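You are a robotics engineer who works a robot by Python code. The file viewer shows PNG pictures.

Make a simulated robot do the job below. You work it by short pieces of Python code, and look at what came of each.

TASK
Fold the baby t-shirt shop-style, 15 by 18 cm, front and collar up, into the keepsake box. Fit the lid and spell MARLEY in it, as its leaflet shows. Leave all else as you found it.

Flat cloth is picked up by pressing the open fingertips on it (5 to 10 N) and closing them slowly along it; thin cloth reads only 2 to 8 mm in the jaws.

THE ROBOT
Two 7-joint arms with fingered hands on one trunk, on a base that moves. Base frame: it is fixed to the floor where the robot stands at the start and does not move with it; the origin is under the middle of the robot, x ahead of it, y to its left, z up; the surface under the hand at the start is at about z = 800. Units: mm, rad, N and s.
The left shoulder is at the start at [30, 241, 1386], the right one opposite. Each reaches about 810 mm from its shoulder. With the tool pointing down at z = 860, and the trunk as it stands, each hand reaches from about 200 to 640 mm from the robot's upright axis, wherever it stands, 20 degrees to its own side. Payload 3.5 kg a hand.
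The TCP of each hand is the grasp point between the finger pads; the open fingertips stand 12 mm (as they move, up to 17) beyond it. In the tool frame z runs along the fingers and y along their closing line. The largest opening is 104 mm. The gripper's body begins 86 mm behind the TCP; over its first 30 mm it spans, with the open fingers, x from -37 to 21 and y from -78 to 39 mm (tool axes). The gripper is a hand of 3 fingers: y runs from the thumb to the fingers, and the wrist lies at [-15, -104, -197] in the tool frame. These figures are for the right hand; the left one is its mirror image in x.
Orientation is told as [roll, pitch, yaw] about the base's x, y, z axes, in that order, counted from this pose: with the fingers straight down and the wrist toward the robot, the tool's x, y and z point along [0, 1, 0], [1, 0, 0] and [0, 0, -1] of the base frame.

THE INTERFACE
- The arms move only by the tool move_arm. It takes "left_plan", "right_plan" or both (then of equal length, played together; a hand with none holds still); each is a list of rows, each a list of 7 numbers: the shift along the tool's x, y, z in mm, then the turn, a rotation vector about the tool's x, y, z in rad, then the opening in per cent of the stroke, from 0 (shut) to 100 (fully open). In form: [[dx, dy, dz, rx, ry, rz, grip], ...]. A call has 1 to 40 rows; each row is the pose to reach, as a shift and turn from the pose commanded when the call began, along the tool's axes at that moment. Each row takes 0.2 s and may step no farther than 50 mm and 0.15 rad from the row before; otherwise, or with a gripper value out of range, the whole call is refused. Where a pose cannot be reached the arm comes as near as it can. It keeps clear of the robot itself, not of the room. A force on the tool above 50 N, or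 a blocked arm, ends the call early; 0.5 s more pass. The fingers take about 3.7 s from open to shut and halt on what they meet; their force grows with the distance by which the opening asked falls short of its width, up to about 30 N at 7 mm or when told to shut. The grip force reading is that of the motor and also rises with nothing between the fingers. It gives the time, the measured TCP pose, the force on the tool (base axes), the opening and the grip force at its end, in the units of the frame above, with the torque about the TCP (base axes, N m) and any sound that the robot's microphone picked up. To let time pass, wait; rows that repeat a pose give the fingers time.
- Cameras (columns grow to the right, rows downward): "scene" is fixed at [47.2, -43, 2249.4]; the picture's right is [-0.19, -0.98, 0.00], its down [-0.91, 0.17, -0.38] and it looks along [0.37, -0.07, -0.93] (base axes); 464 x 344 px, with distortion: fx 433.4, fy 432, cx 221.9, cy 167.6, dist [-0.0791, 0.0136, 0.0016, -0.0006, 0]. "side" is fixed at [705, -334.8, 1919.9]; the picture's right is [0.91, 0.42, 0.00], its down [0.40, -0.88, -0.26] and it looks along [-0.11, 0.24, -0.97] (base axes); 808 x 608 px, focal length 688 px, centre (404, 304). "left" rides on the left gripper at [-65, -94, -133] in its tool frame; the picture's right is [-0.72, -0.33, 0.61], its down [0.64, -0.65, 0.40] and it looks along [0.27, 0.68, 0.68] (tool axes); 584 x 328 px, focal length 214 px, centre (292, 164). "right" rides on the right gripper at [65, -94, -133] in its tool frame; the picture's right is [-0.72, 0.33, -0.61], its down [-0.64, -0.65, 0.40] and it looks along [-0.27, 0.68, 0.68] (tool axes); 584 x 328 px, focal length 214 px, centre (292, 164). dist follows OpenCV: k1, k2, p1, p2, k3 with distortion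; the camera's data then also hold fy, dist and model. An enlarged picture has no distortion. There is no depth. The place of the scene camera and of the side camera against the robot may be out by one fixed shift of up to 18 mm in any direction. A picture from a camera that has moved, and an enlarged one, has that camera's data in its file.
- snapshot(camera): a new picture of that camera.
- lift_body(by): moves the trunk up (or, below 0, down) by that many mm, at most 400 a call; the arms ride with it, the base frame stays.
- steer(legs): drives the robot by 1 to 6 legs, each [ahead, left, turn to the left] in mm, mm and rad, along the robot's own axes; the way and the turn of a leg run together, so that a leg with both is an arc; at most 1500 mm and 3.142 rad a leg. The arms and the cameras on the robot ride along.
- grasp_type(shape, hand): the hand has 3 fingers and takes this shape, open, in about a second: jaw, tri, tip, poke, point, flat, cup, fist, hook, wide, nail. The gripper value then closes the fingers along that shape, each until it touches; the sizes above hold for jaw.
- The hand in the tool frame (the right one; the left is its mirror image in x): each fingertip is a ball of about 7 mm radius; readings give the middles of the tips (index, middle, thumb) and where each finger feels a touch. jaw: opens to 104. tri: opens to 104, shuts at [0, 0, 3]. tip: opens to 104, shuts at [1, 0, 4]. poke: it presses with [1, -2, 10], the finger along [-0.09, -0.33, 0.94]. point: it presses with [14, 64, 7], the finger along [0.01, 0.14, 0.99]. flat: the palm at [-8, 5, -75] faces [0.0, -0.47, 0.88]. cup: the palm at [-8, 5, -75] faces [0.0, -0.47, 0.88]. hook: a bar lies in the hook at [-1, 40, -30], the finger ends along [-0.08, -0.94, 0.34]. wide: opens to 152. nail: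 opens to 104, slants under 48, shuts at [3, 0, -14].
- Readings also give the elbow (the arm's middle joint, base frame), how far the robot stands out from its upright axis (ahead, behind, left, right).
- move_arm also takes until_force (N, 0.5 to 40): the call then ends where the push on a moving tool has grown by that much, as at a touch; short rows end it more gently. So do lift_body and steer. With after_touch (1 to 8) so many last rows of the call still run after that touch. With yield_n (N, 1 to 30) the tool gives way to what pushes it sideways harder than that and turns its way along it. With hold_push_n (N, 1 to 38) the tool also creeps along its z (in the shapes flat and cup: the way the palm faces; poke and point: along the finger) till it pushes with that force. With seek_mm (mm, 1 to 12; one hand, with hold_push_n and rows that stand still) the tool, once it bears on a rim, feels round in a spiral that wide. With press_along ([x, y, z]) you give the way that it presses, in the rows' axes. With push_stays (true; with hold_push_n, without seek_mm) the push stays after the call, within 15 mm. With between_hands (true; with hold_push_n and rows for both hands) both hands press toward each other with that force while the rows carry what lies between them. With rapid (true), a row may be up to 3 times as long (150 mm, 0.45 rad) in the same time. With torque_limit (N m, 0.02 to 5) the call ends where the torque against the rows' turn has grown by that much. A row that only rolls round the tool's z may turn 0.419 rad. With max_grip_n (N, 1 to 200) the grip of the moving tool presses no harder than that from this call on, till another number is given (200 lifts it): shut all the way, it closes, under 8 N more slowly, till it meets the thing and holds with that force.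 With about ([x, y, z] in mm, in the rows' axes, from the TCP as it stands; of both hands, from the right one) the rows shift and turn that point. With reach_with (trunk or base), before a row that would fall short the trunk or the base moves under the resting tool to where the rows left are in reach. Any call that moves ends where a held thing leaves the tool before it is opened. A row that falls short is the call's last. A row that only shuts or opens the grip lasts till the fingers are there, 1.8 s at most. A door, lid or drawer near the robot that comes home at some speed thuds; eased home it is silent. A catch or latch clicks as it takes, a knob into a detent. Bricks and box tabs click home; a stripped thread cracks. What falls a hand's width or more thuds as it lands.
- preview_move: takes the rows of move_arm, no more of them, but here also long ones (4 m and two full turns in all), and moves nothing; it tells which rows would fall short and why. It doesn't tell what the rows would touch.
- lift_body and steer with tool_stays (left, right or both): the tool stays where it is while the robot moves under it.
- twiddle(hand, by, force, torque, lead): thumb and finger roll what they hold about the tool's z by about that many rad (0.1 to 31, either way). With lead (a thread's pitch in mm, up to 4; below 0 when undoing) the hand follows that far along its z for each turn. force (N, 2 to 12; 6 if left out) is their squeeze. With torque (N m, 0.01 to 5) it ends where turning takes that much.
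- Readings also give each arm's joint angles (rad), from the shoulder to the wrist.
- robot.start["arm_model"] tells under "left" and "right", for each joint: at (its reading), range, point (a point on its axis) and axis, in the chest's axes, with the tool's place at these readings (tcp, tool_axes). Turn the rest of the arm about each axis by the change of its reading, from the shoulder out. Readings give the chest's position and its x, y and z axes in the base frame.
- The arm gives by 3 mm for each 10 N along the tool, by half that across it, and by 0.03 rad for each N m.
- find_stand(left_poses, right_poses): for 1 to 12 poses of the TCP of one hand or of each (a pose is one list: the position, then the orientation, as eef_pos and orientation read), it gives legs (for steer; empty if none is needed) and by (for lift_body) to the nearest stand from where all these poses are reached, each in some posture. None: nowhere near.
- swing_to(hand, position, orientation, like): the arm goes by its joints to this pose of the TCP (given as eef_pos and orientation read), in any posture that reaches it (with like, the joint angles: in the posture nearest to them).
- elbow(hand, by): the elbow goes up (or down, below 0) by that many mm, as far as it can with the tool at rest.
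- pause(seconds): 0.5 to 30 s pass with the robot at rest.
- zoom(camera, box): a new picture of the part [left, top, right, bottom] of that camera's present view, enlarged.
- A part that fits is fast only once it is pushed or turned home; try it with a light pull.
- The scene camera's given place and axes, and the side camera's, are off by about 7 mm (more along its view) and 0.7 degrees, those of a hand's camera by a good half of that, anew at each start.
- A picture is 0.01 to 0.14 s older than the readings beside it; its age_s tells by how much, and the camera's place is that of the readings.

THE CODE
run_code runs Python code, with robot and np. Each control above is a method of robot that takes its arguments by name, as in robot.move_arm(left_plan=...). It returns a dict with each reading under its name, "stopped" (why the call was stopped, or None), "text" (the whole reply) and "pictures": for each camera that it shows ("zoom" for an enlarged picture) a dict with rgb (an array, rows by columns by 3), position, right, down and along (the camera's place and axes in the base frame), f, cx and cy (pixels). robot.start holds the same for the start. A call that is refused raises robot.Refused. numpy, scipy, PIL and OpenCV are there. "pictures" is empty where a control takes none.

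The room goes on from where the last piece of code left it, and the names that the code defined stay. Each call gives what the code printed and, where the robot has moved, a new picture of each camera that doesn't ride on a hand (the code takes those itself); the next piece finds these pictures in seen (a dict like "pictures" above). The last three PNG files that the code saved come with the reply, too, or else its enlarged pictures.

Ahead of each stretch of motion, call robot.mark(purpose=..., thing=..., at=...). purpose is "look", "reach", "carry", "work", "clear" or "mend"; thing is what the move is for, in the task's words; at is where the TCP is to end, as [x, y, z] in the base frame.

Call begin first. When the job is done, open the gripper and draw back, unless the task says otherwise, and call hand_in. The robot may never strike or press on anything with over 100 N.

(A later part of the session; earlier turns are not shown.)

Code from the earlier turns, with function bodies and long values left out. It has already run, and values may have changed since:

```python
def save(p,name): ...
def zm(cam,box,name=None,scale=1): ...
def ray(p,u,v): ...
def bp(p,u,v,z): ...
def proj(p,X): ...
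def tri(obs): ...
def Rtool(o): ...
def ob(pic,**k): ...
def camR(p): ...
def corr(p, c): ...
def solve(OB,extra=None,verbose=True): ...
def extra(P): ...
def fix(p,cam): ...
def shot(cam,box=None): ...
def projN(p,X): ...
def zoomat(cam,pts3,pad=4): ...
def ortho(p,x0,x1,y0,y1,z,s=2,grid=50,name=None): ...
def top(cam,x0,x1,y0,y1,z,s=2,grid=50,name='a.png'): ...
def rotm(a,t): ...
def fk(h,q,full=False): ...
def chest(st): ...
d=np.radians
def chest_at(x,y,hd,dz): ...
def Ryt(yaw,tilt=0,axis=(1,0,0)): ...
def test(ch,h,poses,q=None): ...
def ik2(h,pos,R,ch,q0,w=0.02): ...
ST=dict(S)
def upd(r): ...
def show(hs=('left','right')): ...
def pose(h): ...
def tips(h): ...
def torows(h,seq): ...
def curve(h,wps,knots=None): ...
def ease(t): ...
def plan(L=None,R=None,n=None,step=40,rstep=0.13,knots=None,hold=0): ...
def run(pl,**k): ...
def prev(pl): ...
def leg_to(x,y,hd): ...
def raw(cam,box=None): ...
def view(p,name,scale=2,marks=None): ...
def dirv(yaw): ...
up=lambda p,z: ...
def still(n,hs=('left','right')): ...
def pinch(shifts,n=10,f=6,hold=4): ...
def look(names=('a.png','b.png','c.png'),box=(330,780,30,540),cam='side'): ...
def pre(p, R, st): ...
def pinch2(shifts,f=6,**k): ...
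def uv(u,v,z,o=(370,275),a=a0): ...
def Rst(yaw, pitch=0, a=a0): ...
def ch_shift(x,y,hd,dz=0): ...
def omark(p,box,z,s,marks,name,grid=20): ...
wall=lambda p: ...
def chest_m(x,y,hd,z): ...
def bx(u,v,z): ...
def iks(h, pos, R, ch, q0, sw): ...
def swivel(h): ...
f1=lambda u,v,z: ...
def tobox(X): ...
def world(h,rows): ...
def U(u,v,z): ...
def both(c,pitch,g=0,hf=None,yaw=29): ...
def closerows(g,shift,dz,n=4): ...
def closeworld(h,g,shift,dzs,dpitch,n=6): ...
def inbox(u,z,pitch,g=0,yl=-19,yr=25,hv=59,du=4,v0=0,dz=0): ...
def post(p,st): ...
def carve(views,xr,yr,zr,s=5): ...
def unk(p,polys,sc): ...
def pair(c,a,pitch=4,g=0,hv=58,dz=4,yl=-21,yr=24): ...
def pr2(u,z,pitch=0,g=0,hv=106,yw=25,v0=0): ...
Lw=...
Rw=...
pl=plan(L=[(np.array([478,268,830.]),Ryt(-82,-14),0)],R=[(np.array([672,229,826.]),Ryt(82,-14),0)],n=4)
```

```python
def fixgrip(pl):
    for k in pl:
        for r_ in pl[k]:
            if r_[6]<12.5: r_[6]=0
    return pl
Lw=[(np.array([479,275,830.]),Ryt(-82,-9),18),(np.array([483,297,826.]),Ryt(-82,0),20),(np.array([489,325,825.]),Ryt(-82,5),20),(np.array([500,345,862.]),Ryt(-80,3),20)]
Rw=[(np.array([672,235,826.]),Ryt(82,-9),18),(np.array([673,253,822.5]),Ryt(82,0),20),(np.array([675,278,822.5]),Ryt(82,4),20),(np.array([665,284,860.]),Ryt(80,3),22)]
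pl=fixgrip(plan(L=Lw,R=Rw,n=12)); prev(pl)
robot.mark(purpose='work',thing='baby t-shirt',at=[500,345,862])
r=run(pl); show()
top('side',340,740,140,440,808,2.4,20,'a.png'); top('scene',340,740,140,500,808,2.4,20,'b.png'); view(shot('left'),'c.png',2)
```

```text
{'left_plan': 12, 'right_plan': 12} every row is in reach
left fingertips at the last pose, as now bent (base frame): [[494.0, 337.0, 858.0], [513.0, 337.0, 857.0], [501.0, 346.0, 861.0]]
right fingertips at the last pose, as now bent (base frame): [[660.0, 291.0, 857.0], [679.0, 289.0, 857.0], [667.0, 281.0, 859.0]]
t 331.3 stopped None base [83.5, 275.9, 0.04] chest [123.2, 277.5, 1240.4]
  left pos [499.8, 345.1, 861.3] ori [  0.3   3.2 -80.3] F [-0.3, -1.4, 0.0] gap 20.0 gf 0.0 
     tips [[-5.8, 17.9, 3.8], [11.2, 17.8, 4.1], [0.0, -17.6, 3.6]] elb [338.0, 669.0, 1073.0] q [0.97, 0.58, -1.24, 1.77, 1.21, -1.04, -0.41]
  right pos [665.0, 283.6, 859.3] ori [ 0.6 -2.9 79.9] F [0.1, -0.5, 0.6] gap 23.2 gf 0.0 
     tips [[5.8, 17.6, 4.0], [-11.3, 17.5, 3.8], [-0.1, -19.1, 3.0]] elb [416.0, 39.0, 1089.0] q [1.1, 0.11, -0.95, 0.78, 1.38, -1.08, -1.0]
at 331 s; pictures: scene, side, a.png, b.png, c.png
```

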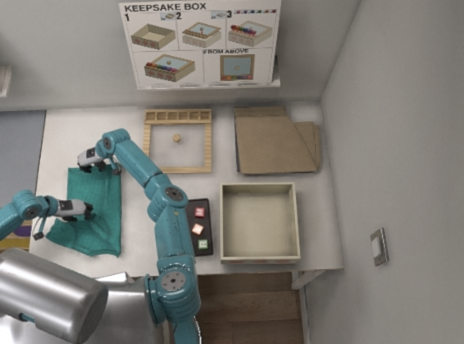

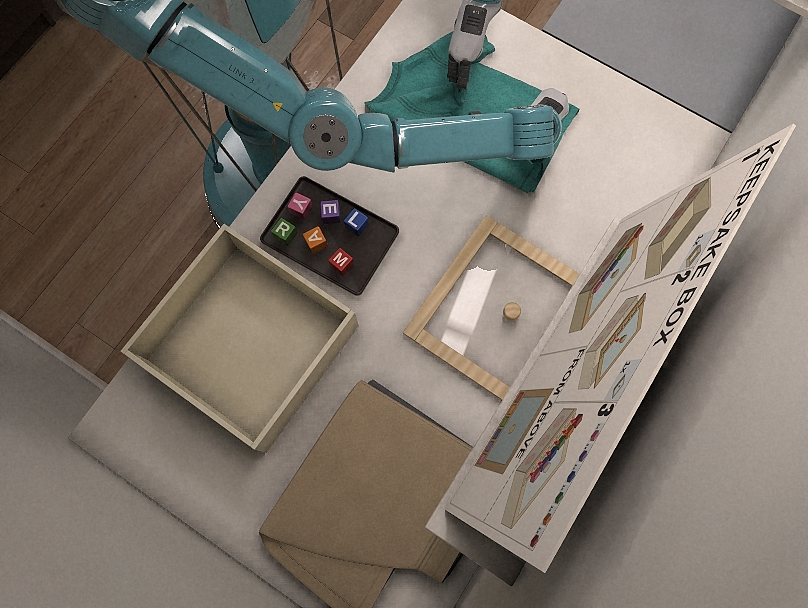

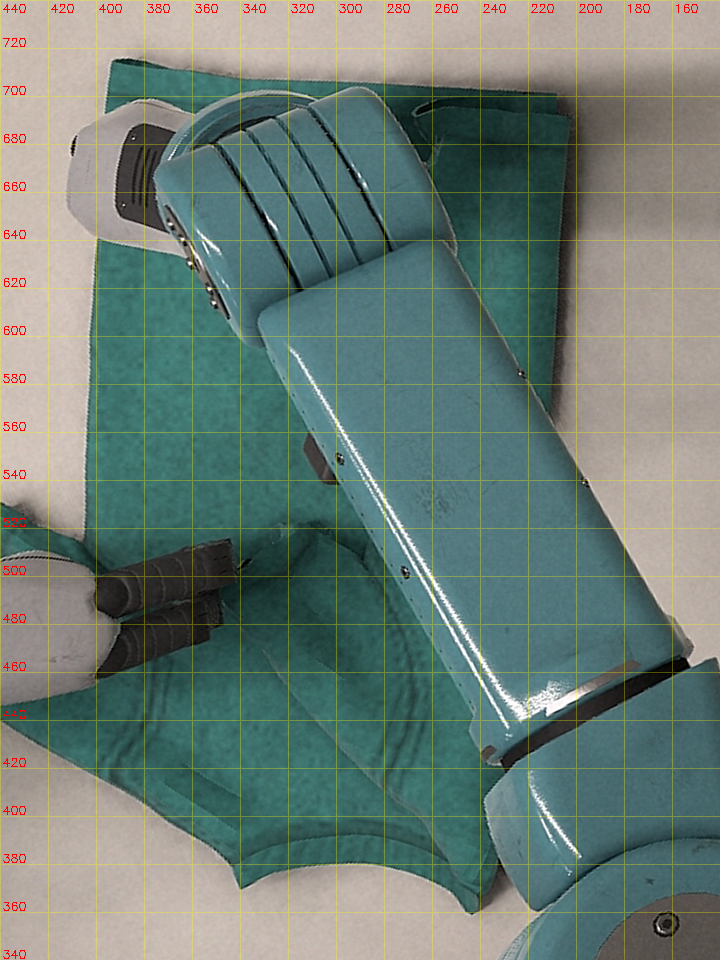

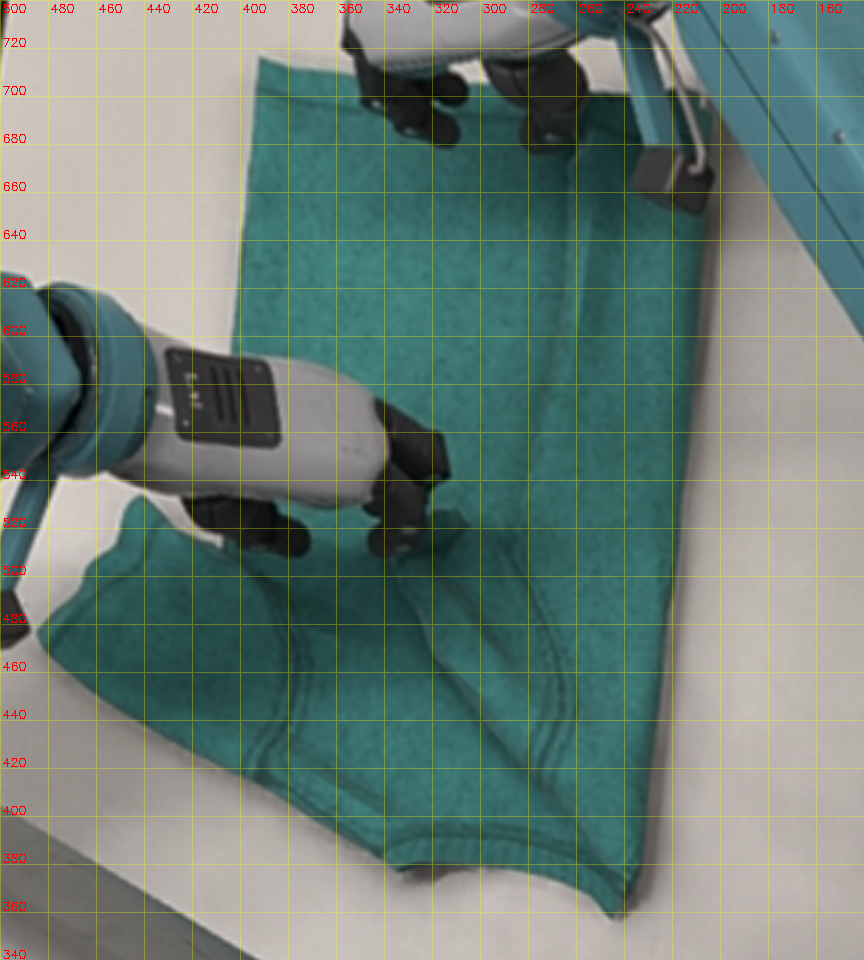

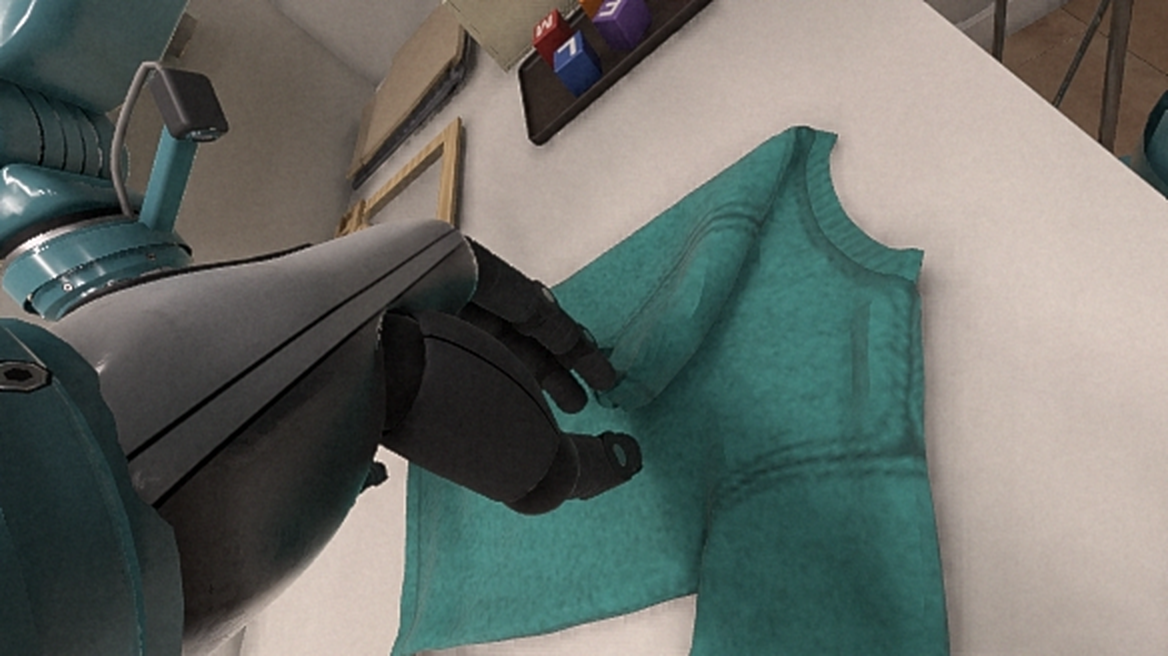

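```python
st=(108,292,d(9))
robot.mark(purpose='reach',thing='baby t-shirt',at=[478,458,850])
r=upd(robot.steer(legs=[leg_to(*st)])); show()
pl=plan(L=[(np.array([479,458,850.]),Ryt(-84),30)],R=[(np.array([686,381,850.]),Ryt(72),22)],n=4); prev(pl)
r=run(pl); show()
pr=shot('right'); pl_=shot('left')
omark(pr,(500,760,280,480),805,3.5,list(tips('right')),'a.png')
omark(pl_,(380,600,320,540),805,3.5,list(tips('left')),'b.png')
```

```text
t 332.7 stopped None base [110.2, 290.7, 0.159] chest [147.3, 298.6, 1240.4]
  left pos [512.8, 410.1, 861.1] ori [  0.3   3.2 -73.5] F [0.3, -1.2, 1.6] gap 20.0 gf 0.0 
     tips [[-5.8, 17.9, 3.8], [11.2, 17.8, 4.1], [0.0, -17.6, 3.6]] elb [314.0, 712.0, 1073.0] q [0.97, 0.58, -1.24, 1.77, 1.21, -1.04, -0.41]
  right pos [684.6, 368.6, 859.4] ori [ 0.6 -2.9 86.7] F [0.1, 0.0, 0.2] gap 23.2 gf 0.1 
     tips [[5.8, 17.6, 4.0], [-11.3, 17.5, 3.8], [-0.1, -19.1, 3.0]] elb [467.0, 96.0, 1089.0] q [1.1, 0.11, -0.95, 0.78, 1.38, -1.08, -1.0]
{'left_plan': 4, 'right_plan': 4} every row is in reach
left fingertips at the last pose, as now bent (base frame): [[475.0, 439.0, 846.0], [492.0, 441.0, 846.0], [477.0, 475.0, 847.0]]
right fingertips at the last pose, as now bent (base frame): [[686.0, 400.0, 846.0], [702.0, 394.0, 846.0], [680.0, 363.0, 847.0]]
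t 334.0 stopped None base [110.4, 290.8, 0.159] chest [147.5, 298.1, 1240.4]
  left pos [479.2, 457.3, 850.0] ori [  0.1  -0.2 -84. ] F [0.4, -1.5, 0.2] gap 29.0 gf 0.0 
     tips [[-6.9, 22.0, 3.9], [11.2, 22.9, 4.5], [1.7, -22.6, 2.9]] elb [277.0, 750.0, 1079.0] q [0.9, 0.74, -1.21, 1.81, 1.44, -1.01, -0.78]
  right pos [686.0, 381.4, 849.7] ori [ 0.  -0.3 72. ] F [-0.2, 0.0, 0.5] gap 23.2 gf 0.1 
     tips [[5.8, 17.6, 4.0], [-11.3, 17.5, 3.8], [-0.1, -19.1, 3.0]] elb [460.0, 91.0, 1078.0] q [1.06, 0.13, -1.02, 0.93, 1.15, -0.96, -0.56]
at 334 s; pictures: scene, side, a.png, b.png
```

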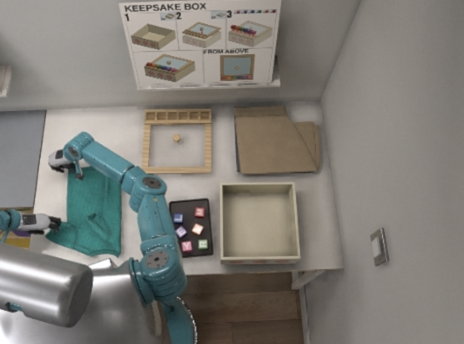

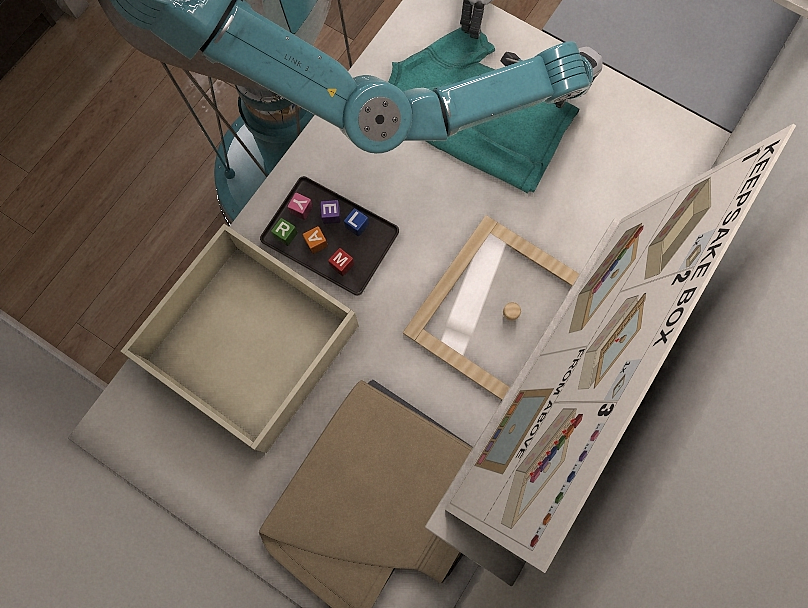

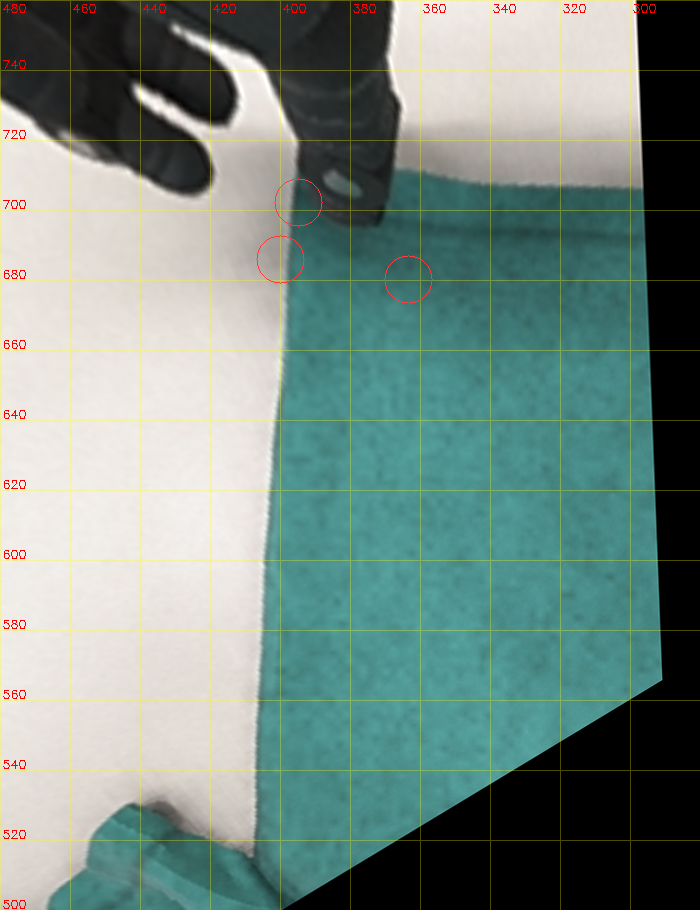

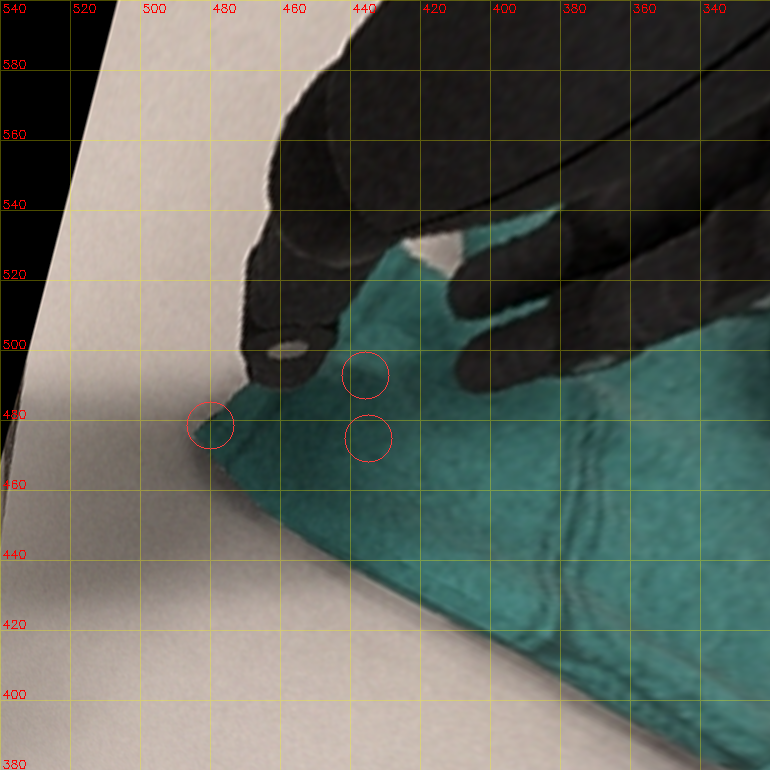

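```python
r=run(plan(L=[(np.array([477,458,817.]),Ryt(-84),30)],R=[(np.array([686,385,817.]),Ryt(73),22)],n=4))
r=run(still(4),hold_push_n=7); show()
if min(ST['left_contact_force'][2],ST['right_contact_force'][2])>4.5:
    r=pinch2({'left':15,'right':-14},f=7); show()
top('scene',340,740,140,500,808,2.4,20,'b.png'); view(shot('left'),'c.png',2); view(shot('right'),'a.png',2)
```

```text
t 336.5 stopped None base [110.4, 290.8, 0.159] chest [146.4, 298.0, 1240.5]
  left pos [476.6, 457.8, 812.9] ori [  0.    0.1 -83.9] F [0.2, -0.4, 6.3] gap 31.8 gf 0.0 
     tips [[-6.9, 22.0, 3.9], [11.5, 21.6, 2.9], [-0.6, -22.6, 2.9]] elb [272.0, 741.0, 1064.0] q [0.85, 0.71, -1.23, 1.73, 1.42, -0.96, -0.86]
  right pos [686.0, 385.0, 812.7] ori [-0.1  0.4 73. ] F [-0.9, -1.1, 8.4] gap 24.0 gf 0.0 
     tips [[5.8, 17.6, 4.0], [-11.3, 17.5, 3.8], [-0.1, -19.1, 3.0]] elb [454.0, 117.0, 1074.0] q [1.05, 0.04, -1.0, 0.73, 1.19, -0.89, -0.72]
t 339.2 stopped None base [110.4, 290.8, 0.159] chest [146.4, 298.0, 1240.5]
  left pos [479.5, 443.2, 812.3] ori [  0.    0.1 -83.9] F [1.3, -0.1, 7.8] gap 5.0 gf 30.6 
     tips [[-5.6, 9.3, 3.5], [10.3, 5.9, 2.1], [-2.1, -2.8, 0.1]] elb [279.0, 732.0, 1060.0] q [0.85, 0.67, -1.24, 1.72, 1.39, -0.96, -0.82]
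  right pos [682.2, 372.5, 811.6] ori [-0.1 -0.2 73. ] F [0.2, 0.8, 8.3] gap 3.0 gf 30.2 
     tips [[6.8, 8.6, 4.2], [-10.7, 3.7, 1.6], [2.0, -4.2, 0.9]] elb [452.0, 98.0, 1066.0] q [1.02, 0.1, -1.0, 0.82, 1.18, -0.9, -0.7]
at 339 s; pictures: scene, side, b.png, c.png, a.png
```

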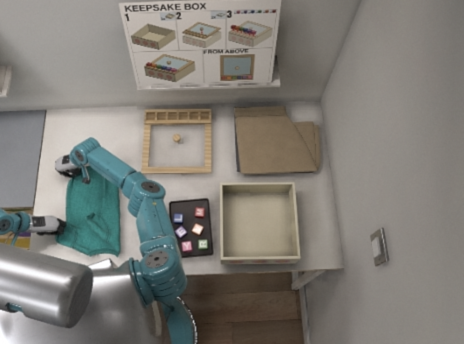

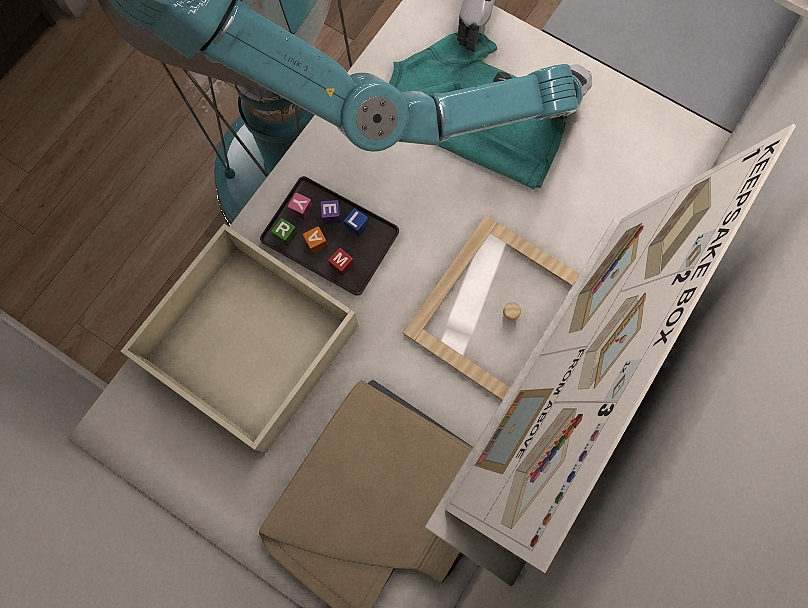

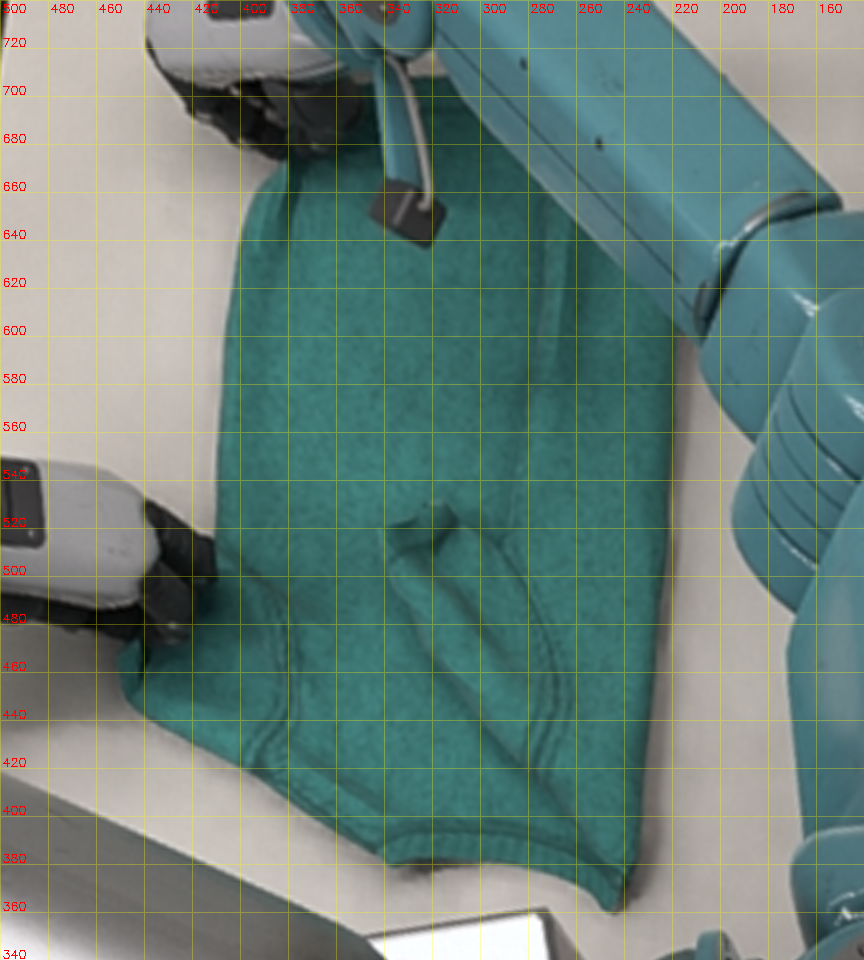

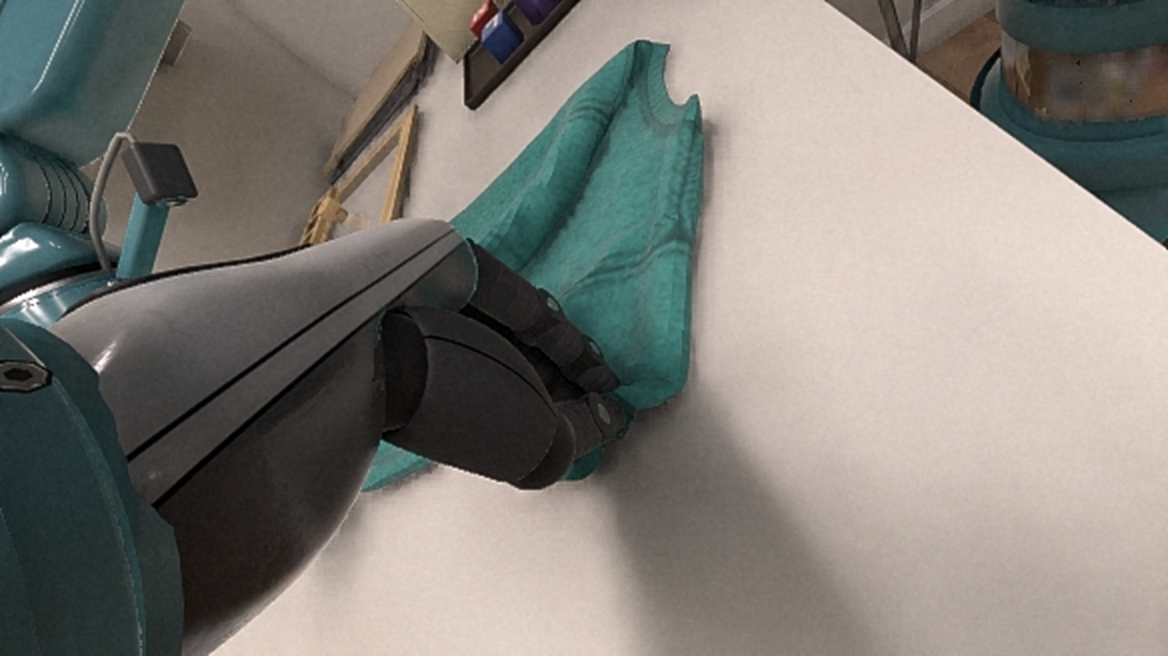

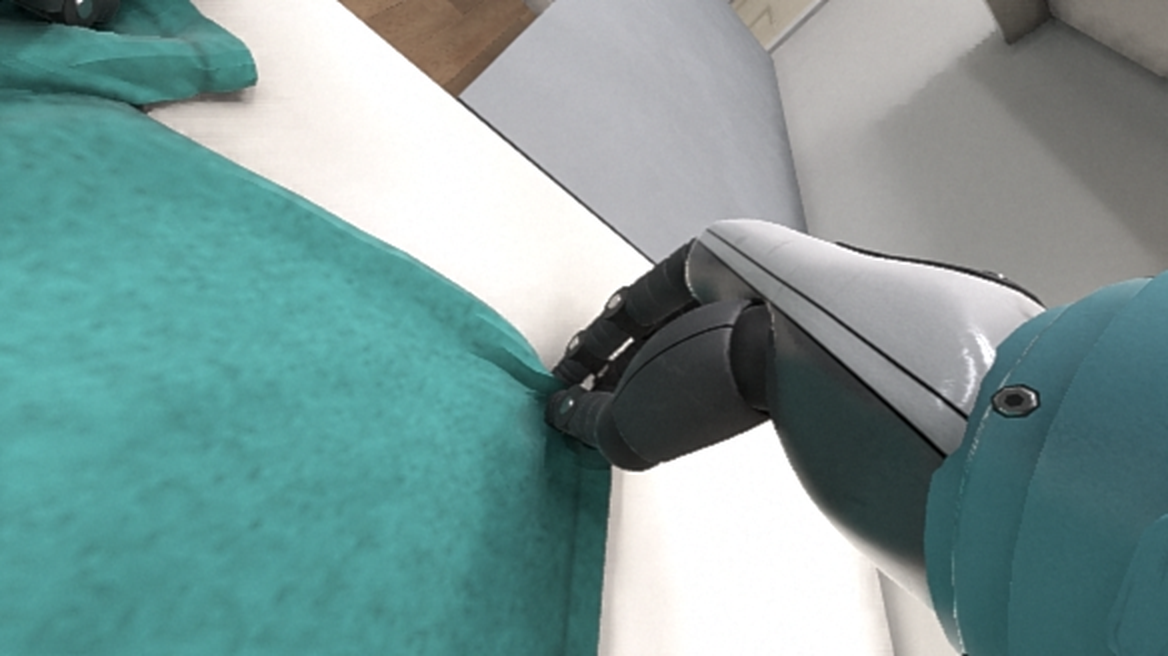

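```python
import inspect
show()
top('side',300,780,150,540,803,2,50,'a.png')
```

```text
t 339.2 stopped None base [110.4, 290.8, 0.159] chest [146.4, 298.0, 1240.5]
  left pos [479.5, 443.2, 812.3] ori [  0.    0.1 -83.9] F [1.3, -0.1, 7.8] gap 5.0 gf 30.6 
     tips [[-5.6, 9.3, 3.5], [10.3, 5.9, 2.1], [-2.1, -2.8, 0.1]] elb [279.0, 732.0, 1060.0] q [0.85, 0.67, -1.24, 1.72, 1.39, -0.96, -0.82]
  right pos [682.2, 372.5, 811.6] ori [-0.1 -0.2 73. ] F [0.2, 0.8, 8.3] gap 3.0 gf 30.2 
     tips [[6.8, 8.6, 4.2], [-10.7, 3.7, 1.6], [2.0, -4.2, 0.9]] elb [452.0, 98.0, 1066.0] q [1.02, 0.1, -1.0, 0.82, 1.18, -0.9, -0.7]
at 339 s; pictures: a.png
```

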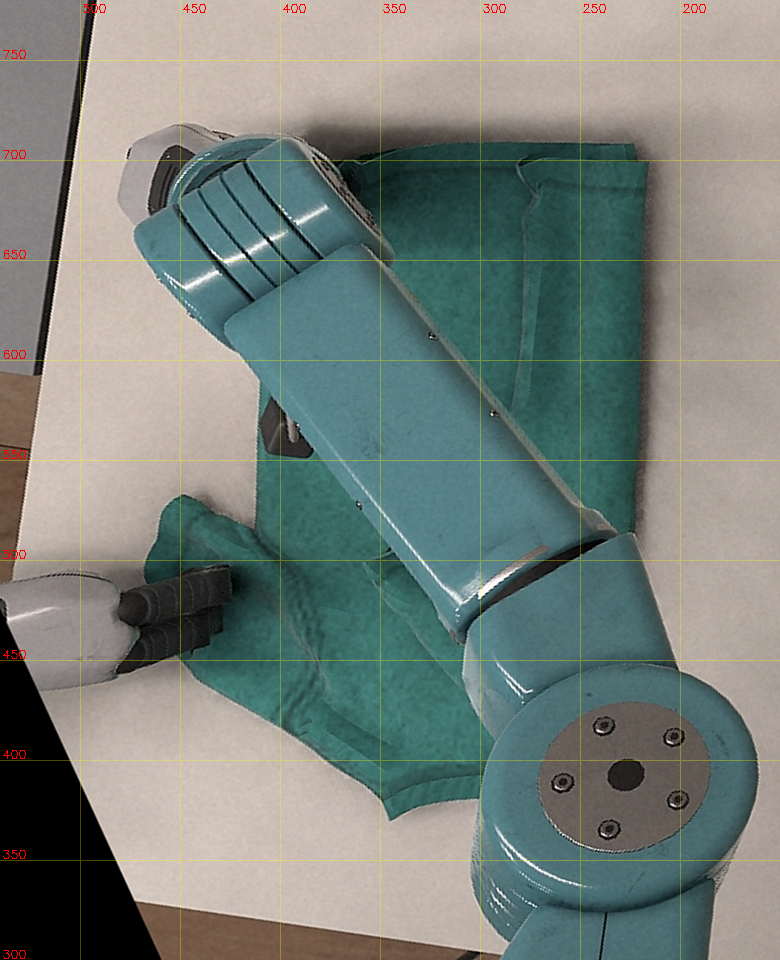

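```python
Lw=[(np.array([478.5,428,850.]),Ryt(-84,3),0),(np.array([476.5,385,875.]),Ryt(-84,8),0),(np.array([474,335,860.]),Ryt(-84,14),0),(np.array([472,302,838.]),Ryt(-84,18),0)]
Rw=[(np.array([682,368,828.]),Ryt(73,6),0),(np.array([681.5,355,840.]),Ryt(73,16),0),(np.array([680.5,338,836.]),Ryt(73,26),0),(np.array([680,325,828.]),Ryt(73,33),0)]
pl=fixgrip(plan(L=Lw,R=Rw,n=14))
prev(pl)
for a,b in zip(world('left',pl['left_plan']),world('right',pl['right_plan'])): print(a.round(),b.round())
```

```text
{'left_plan': 14, 'right_plan': 14} every row is in reach
left fingertips at the last pose, as now bent (base frame): [[465.0, 294.0, 828.0], [481.0, 298.0, 830.0], [468.0, 305.0, 835.0]]
right fingertips at the last pose, as now bent (base frame): [[676.0, 334.0, 826.0], [691.0, 325.0, 823.0], [676.0, 321.0, 822.0]]
[479. 442. 819.] [682. 372. 815.]
[479. 439. 828.] [682. 371. 820.]
[479. 435. 839.] [682. 369. 826.]
[479. 428. 850.] [682. 367. 831.]
[478. 417. 861.] [682. 363. 835.]
[477. 401. 871.] [682. 359. 839.]
[476. 384. 875.] [681. 354. 840.]
[476. 367. 872.] [681. 349. 839.]
[475. 351. 867.] [681. 344. 838.]
[474. 336. 860.] [681. 339. 836.]
[473. 324. 854.] [680. 334. 834.]
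[473. 314. 848.] [680. 330. 832.]
[472. 307. 842.] [680. 327. 830.]
[472. 302. 838.] [680. 325. 828.]
at 339 s; pictures: scene, side
```

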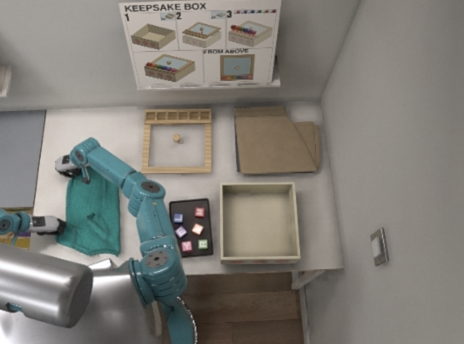

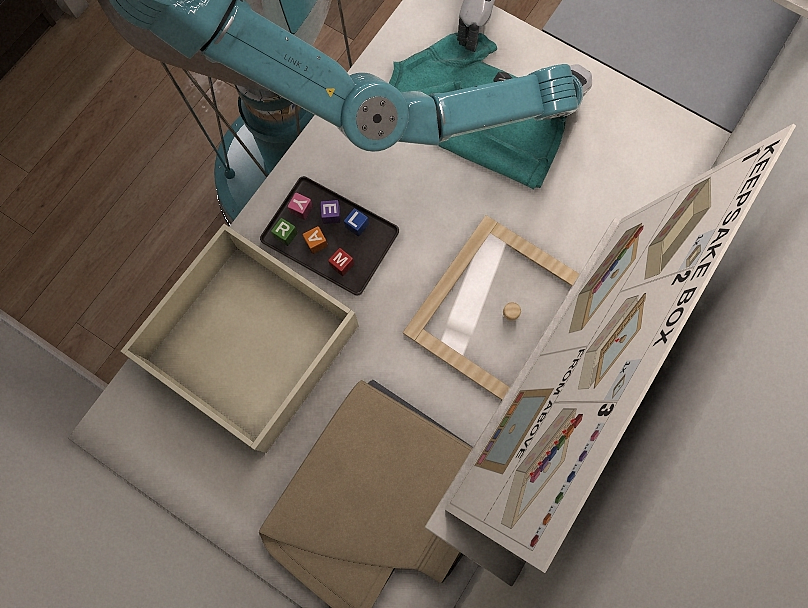

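```python
robot.mark(purpose='work',thing='baby t-shirt: fold the left side in',at=[472,302,838])
run(pl); show()
top('side',300,780,150,540,806,2,50,'a.png')
top('scene',300,780,150,540,806,2,50,'b.png')
```

```text
t 342.4 stopped None base [110.4, 290.8, 0.159] chest [147.3, 298.2, 1240.4]
  left pos [470.7, 302.6, 834.3] ori [  2.   17.7 -83.7] F [0.1, -1.0, 0.6] gap 0.0 gf 30.7 
     tips [[-5.9, 9.9, 4.9], [12.7, 1.7, 2.4], [-0.3, -0.7, 0.5]] elb [363.0, 599.0, 1057.0] q [1.01, 0.17, -1.43, 1.64, 0.97, -1.29, -0.24]
  right pos [679.5, 323.8, 824.8] ori [ 11.2 -31.2  69.9] F [0.6, 0.3, 0.9] gap 0.0 gf 30.3 
     tips [[6.8, 8.5, 4.6], [-12.4, 0.6, 2.7], [2.3, -2.7, 2.1]] elb [413.0, 42.0, 1019.0] q [0.76, 0.23, -0.56, 0.82, 1.78, -0.97, -1.41]
at 343 s; pictures: scene, side, a.png, b.png
```

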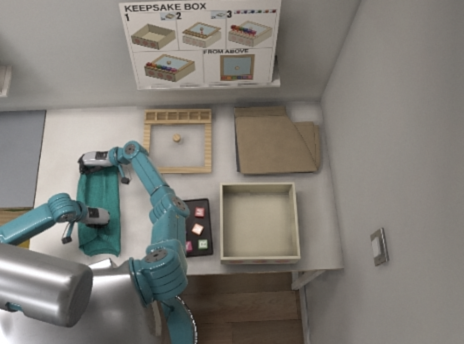

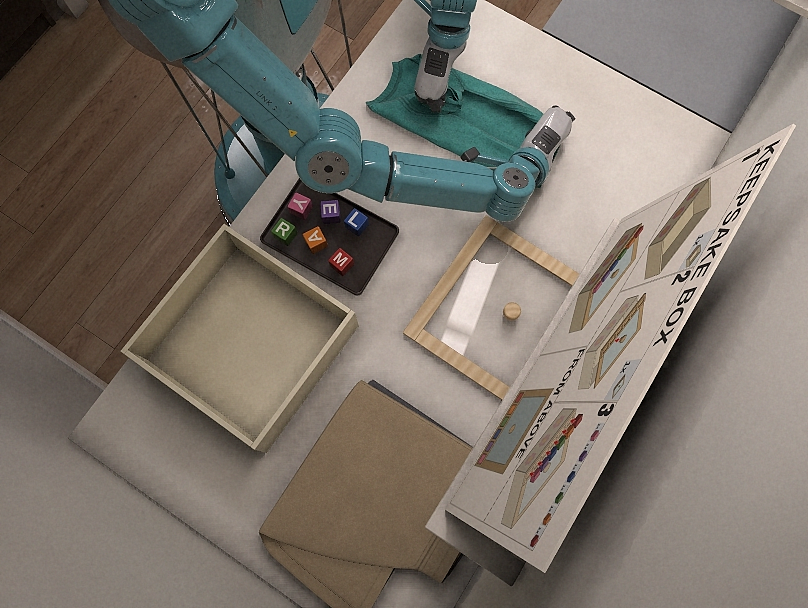

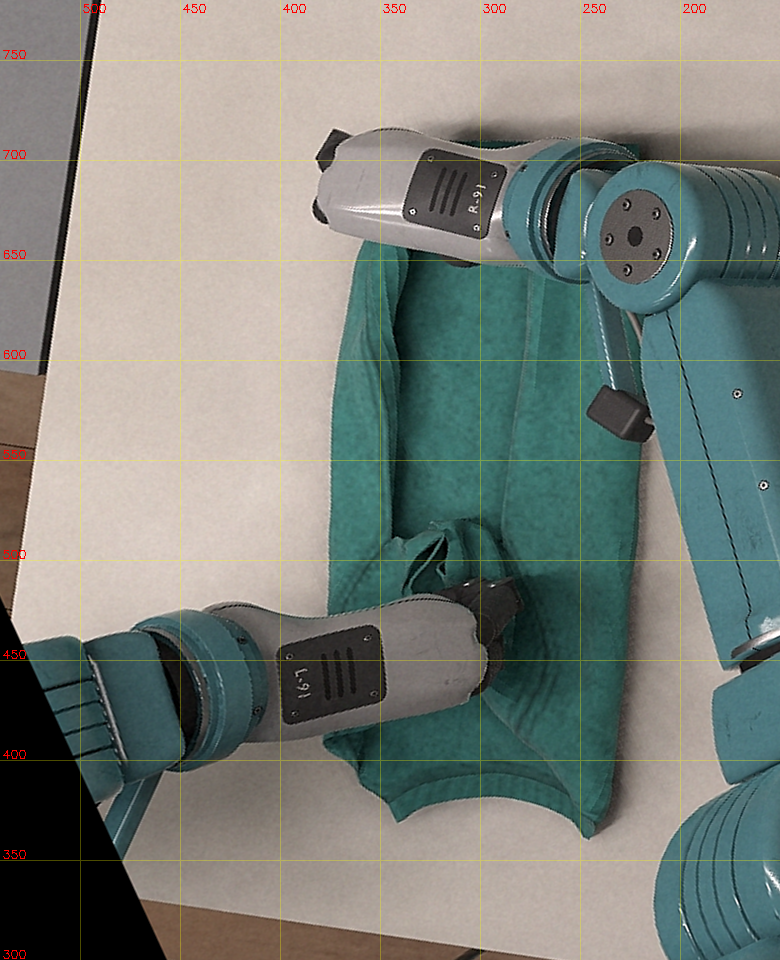

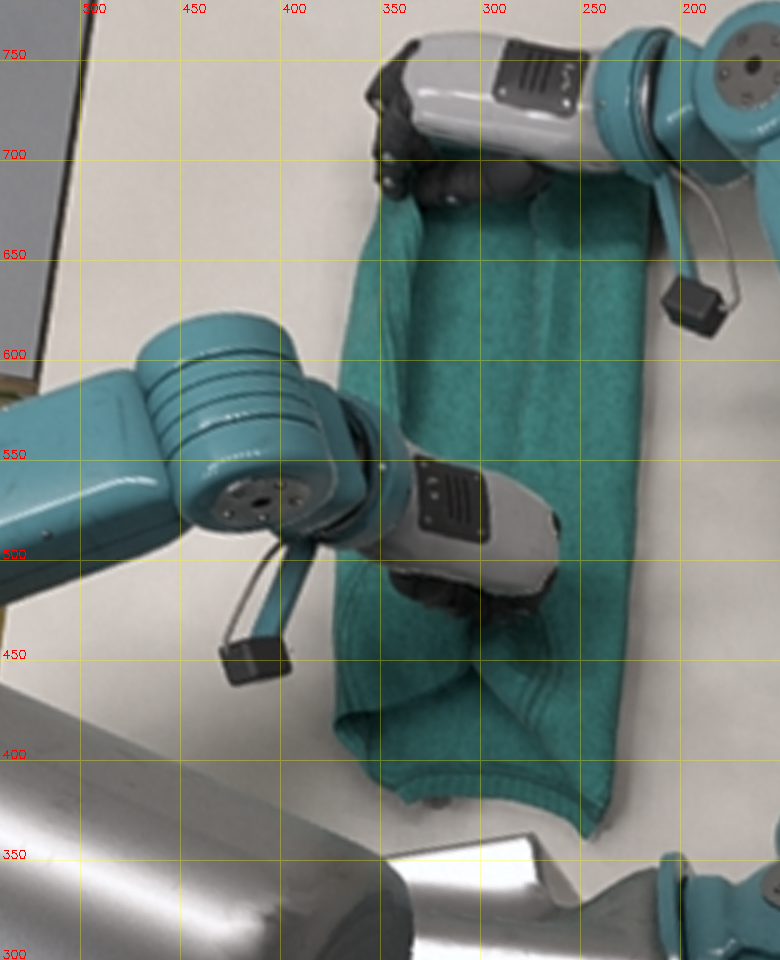

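```python
robot.mark(purpose='work',thing='baby t-shirt: fold the left side in',at=[470,290,832])
pl=fixgrip(plan(L=[(np.array([470,290,832.]),Ryt(-84,18),0)],R=[(np.array([680,318.5,823.5]),Ryt(73,35),0)],n=3))
run(pl); show()
top('side',300,780,150,540,806,2,50,'a.png')
top('scene',300,780,150,540,806,2,50,'b.png')
```

```text
t 343.6 stopped None base [110.4, 290.8, 0.159] chest [147.3, 298.2, 1240.4]
  left pos [469.5, 290.1, 831.5] ori [  1.7  18.3 -83.8] F [-0.3, -0.8, 0.5] gap 0.0 gf 29.6 
     tips [[-5.9, 9.9, 4.9], [12.7, 1.7, 2.4], [-0.3, -0.7, 0.5]] elb [366.0, 586.0, 1056.0] q [1.01, 0.12, -1.44, 1.6, 0.96, -1.3, -0.23]
  right pos [680.5, 318.1, 822.7] ori [ 11.5 -33.   69.4] F [0.0, 0.6, 0.7] gap 0.0 gf 30.3 
     tips [[6.8, 8.5, 4.6], [-12.4, 0.6, 2.7], [2.3, -2.7, 2.1]] elb [411.0, 43.0, 1017.0] q [0.75, 0.22, -0.52, 0.78, 1.82, -0.99, -1.47]
at 344 s; pictures: scene, side, a.png, b.png
```

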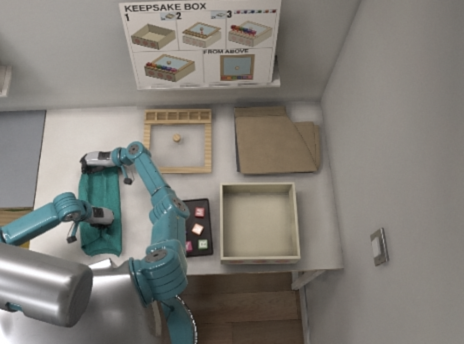

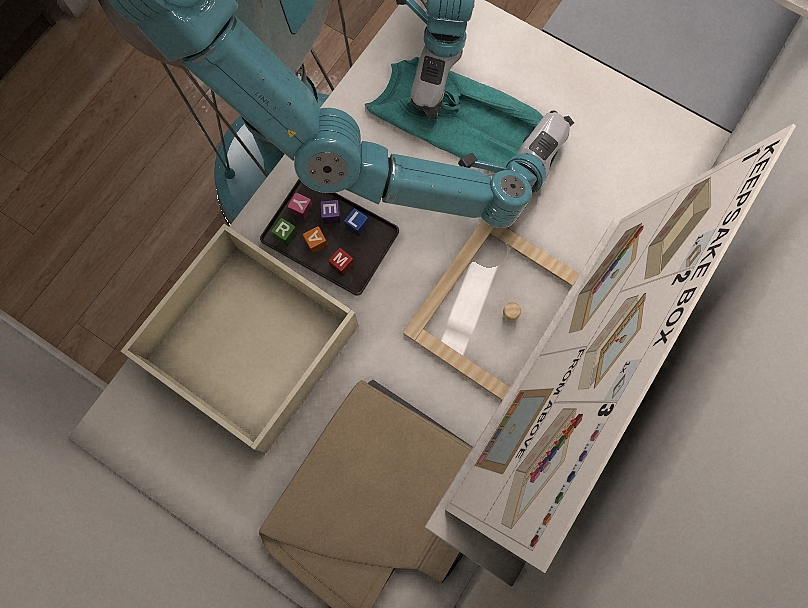

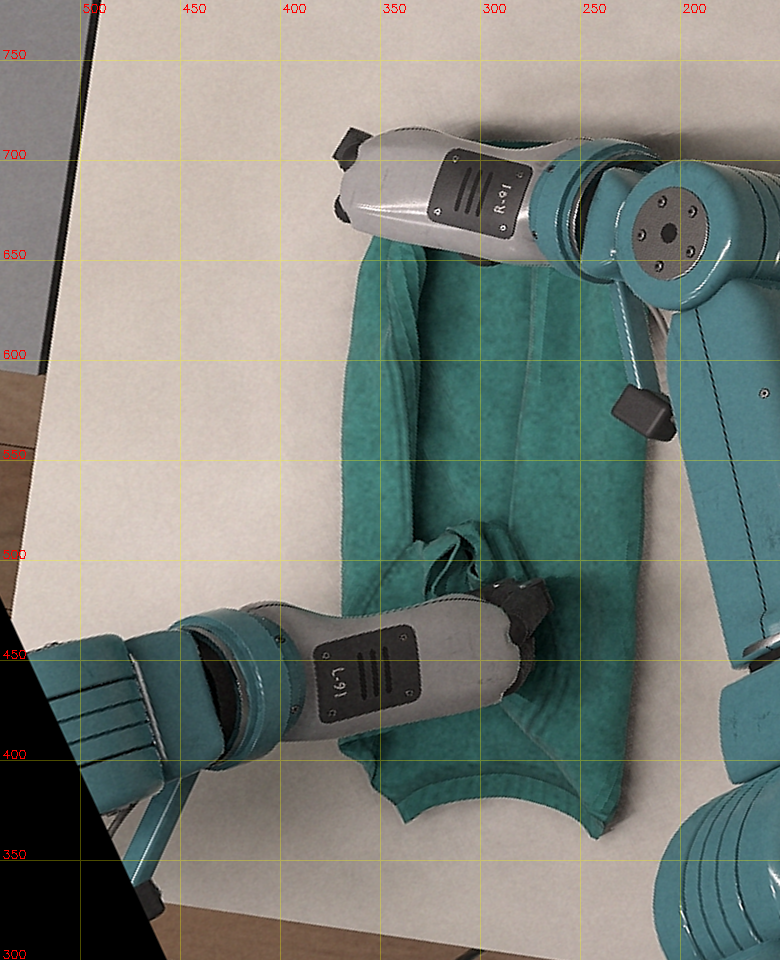

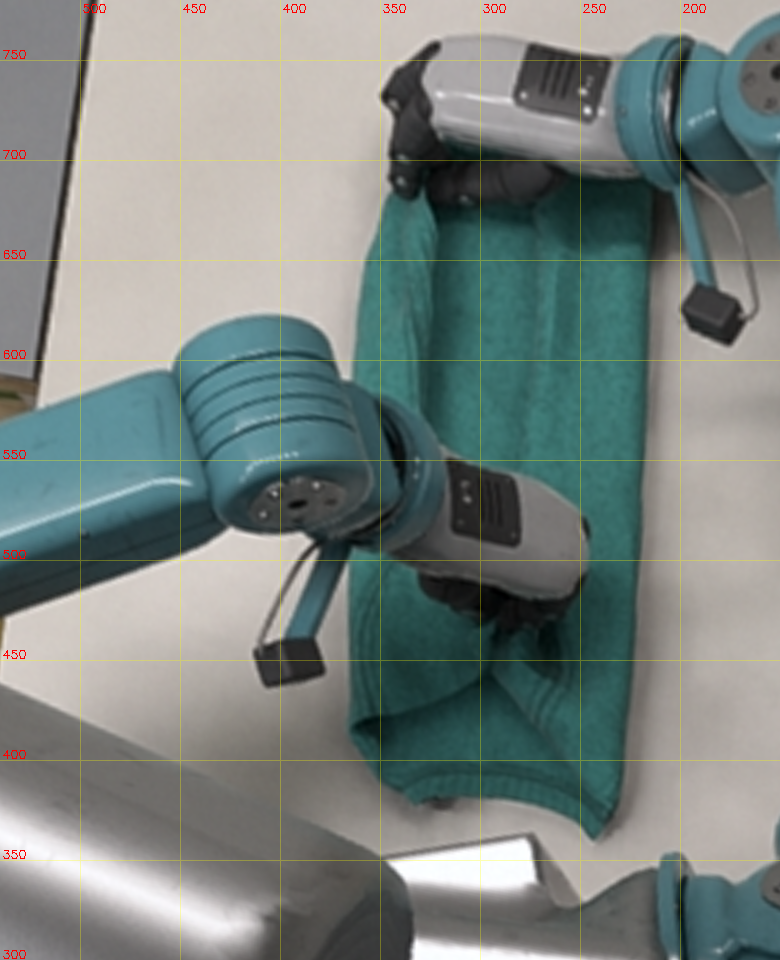

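```python
robot.mark(purpose='clear',thing='baby t-shirt: let go of the left flap and smooth it',at=[470,245,865])
pL,RL=pose('left'); pR,RR=pose('right')
r=run({'left_plan':[[0,0,0,0,0,0,20]]*3,'right_plan':[[0,0,0,0,0,0,20]]*3})
Lw=[(np.array([470,276,829.]),Ryt(-84,10),20),(np.array([470,256,828.]),Ryt(-84,2),20),(np.array([471,244,838.]),Ryt(-82,0),22),(np.array([476,246,872.]),Ryt(-78,0),26)]
Rw=[(np.array([680,304,822.5]),Ryt(73,20),20),(np.array([680,282,822.]),Ryt(73,6),20),(np.array([680,268,832.]),Ryt(71,0),22),(np.array([682,258,868.]),Ryt(66,0),26)]
pl=plan(L=Lw,R=Rw,n=10)
prev(pl)
run(pl); show()
top('side',300,780,150,540,806,2,50,'a.png')
top('scene',300,780,150,540,806,2,50,'b.png')
```

```text
{'left_plan': 10, 'right_plan': 10} every row is in reach
left fingertips at the last pose, as now bent (base frame): [[474.0, 228.0, 868.0], [490.0, 231.0, 868.0], [472.0, 264.0, 869.0]]
right fingertips at the last pose, as now bent (base frame): [[683.0, 277.0, 864.0], [698.0, 269.0, 864.0], [674.0, 241.0, 865.0]]
t 347.6 stopped None base [110.3, 290.8, 0.159] chest [147.3, 298.2, 1240.2]
  left pos [475.9, 246.0, 872.2] ori [  0.   -0.3 -78. ] F [0.2, -1.2, 0.6] gap 24.5 gf 0.0 
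     tips [[-6.3, 20.2, 3.8], [10.0, 20.5, 4.2], [1.6, -20.8, 2.3]] elb [350.0, 604.0, 1042.0] q [0.94, 0.19, -1.31, 1.72, 0.97, -1.09, -0.17]
  right pos [681.8, 257.7, 868.2] ori [-0.4  0.2 65.8] F [-0.6, -0.7, -0.1] gap 27.0 gf 0.0 
     tips [[6.1, 20.5, 4.7], [-10.8, 20.3, 3.7], [-0.1, -20.7, 3.8]] elb [438.0, -23.0, 1065.0] q [0.94, 0.49, -0.92, 1.36, 1.14, -1.04, -0.43]
at 348 s; pictures: scene, side, a.png, b.png
```

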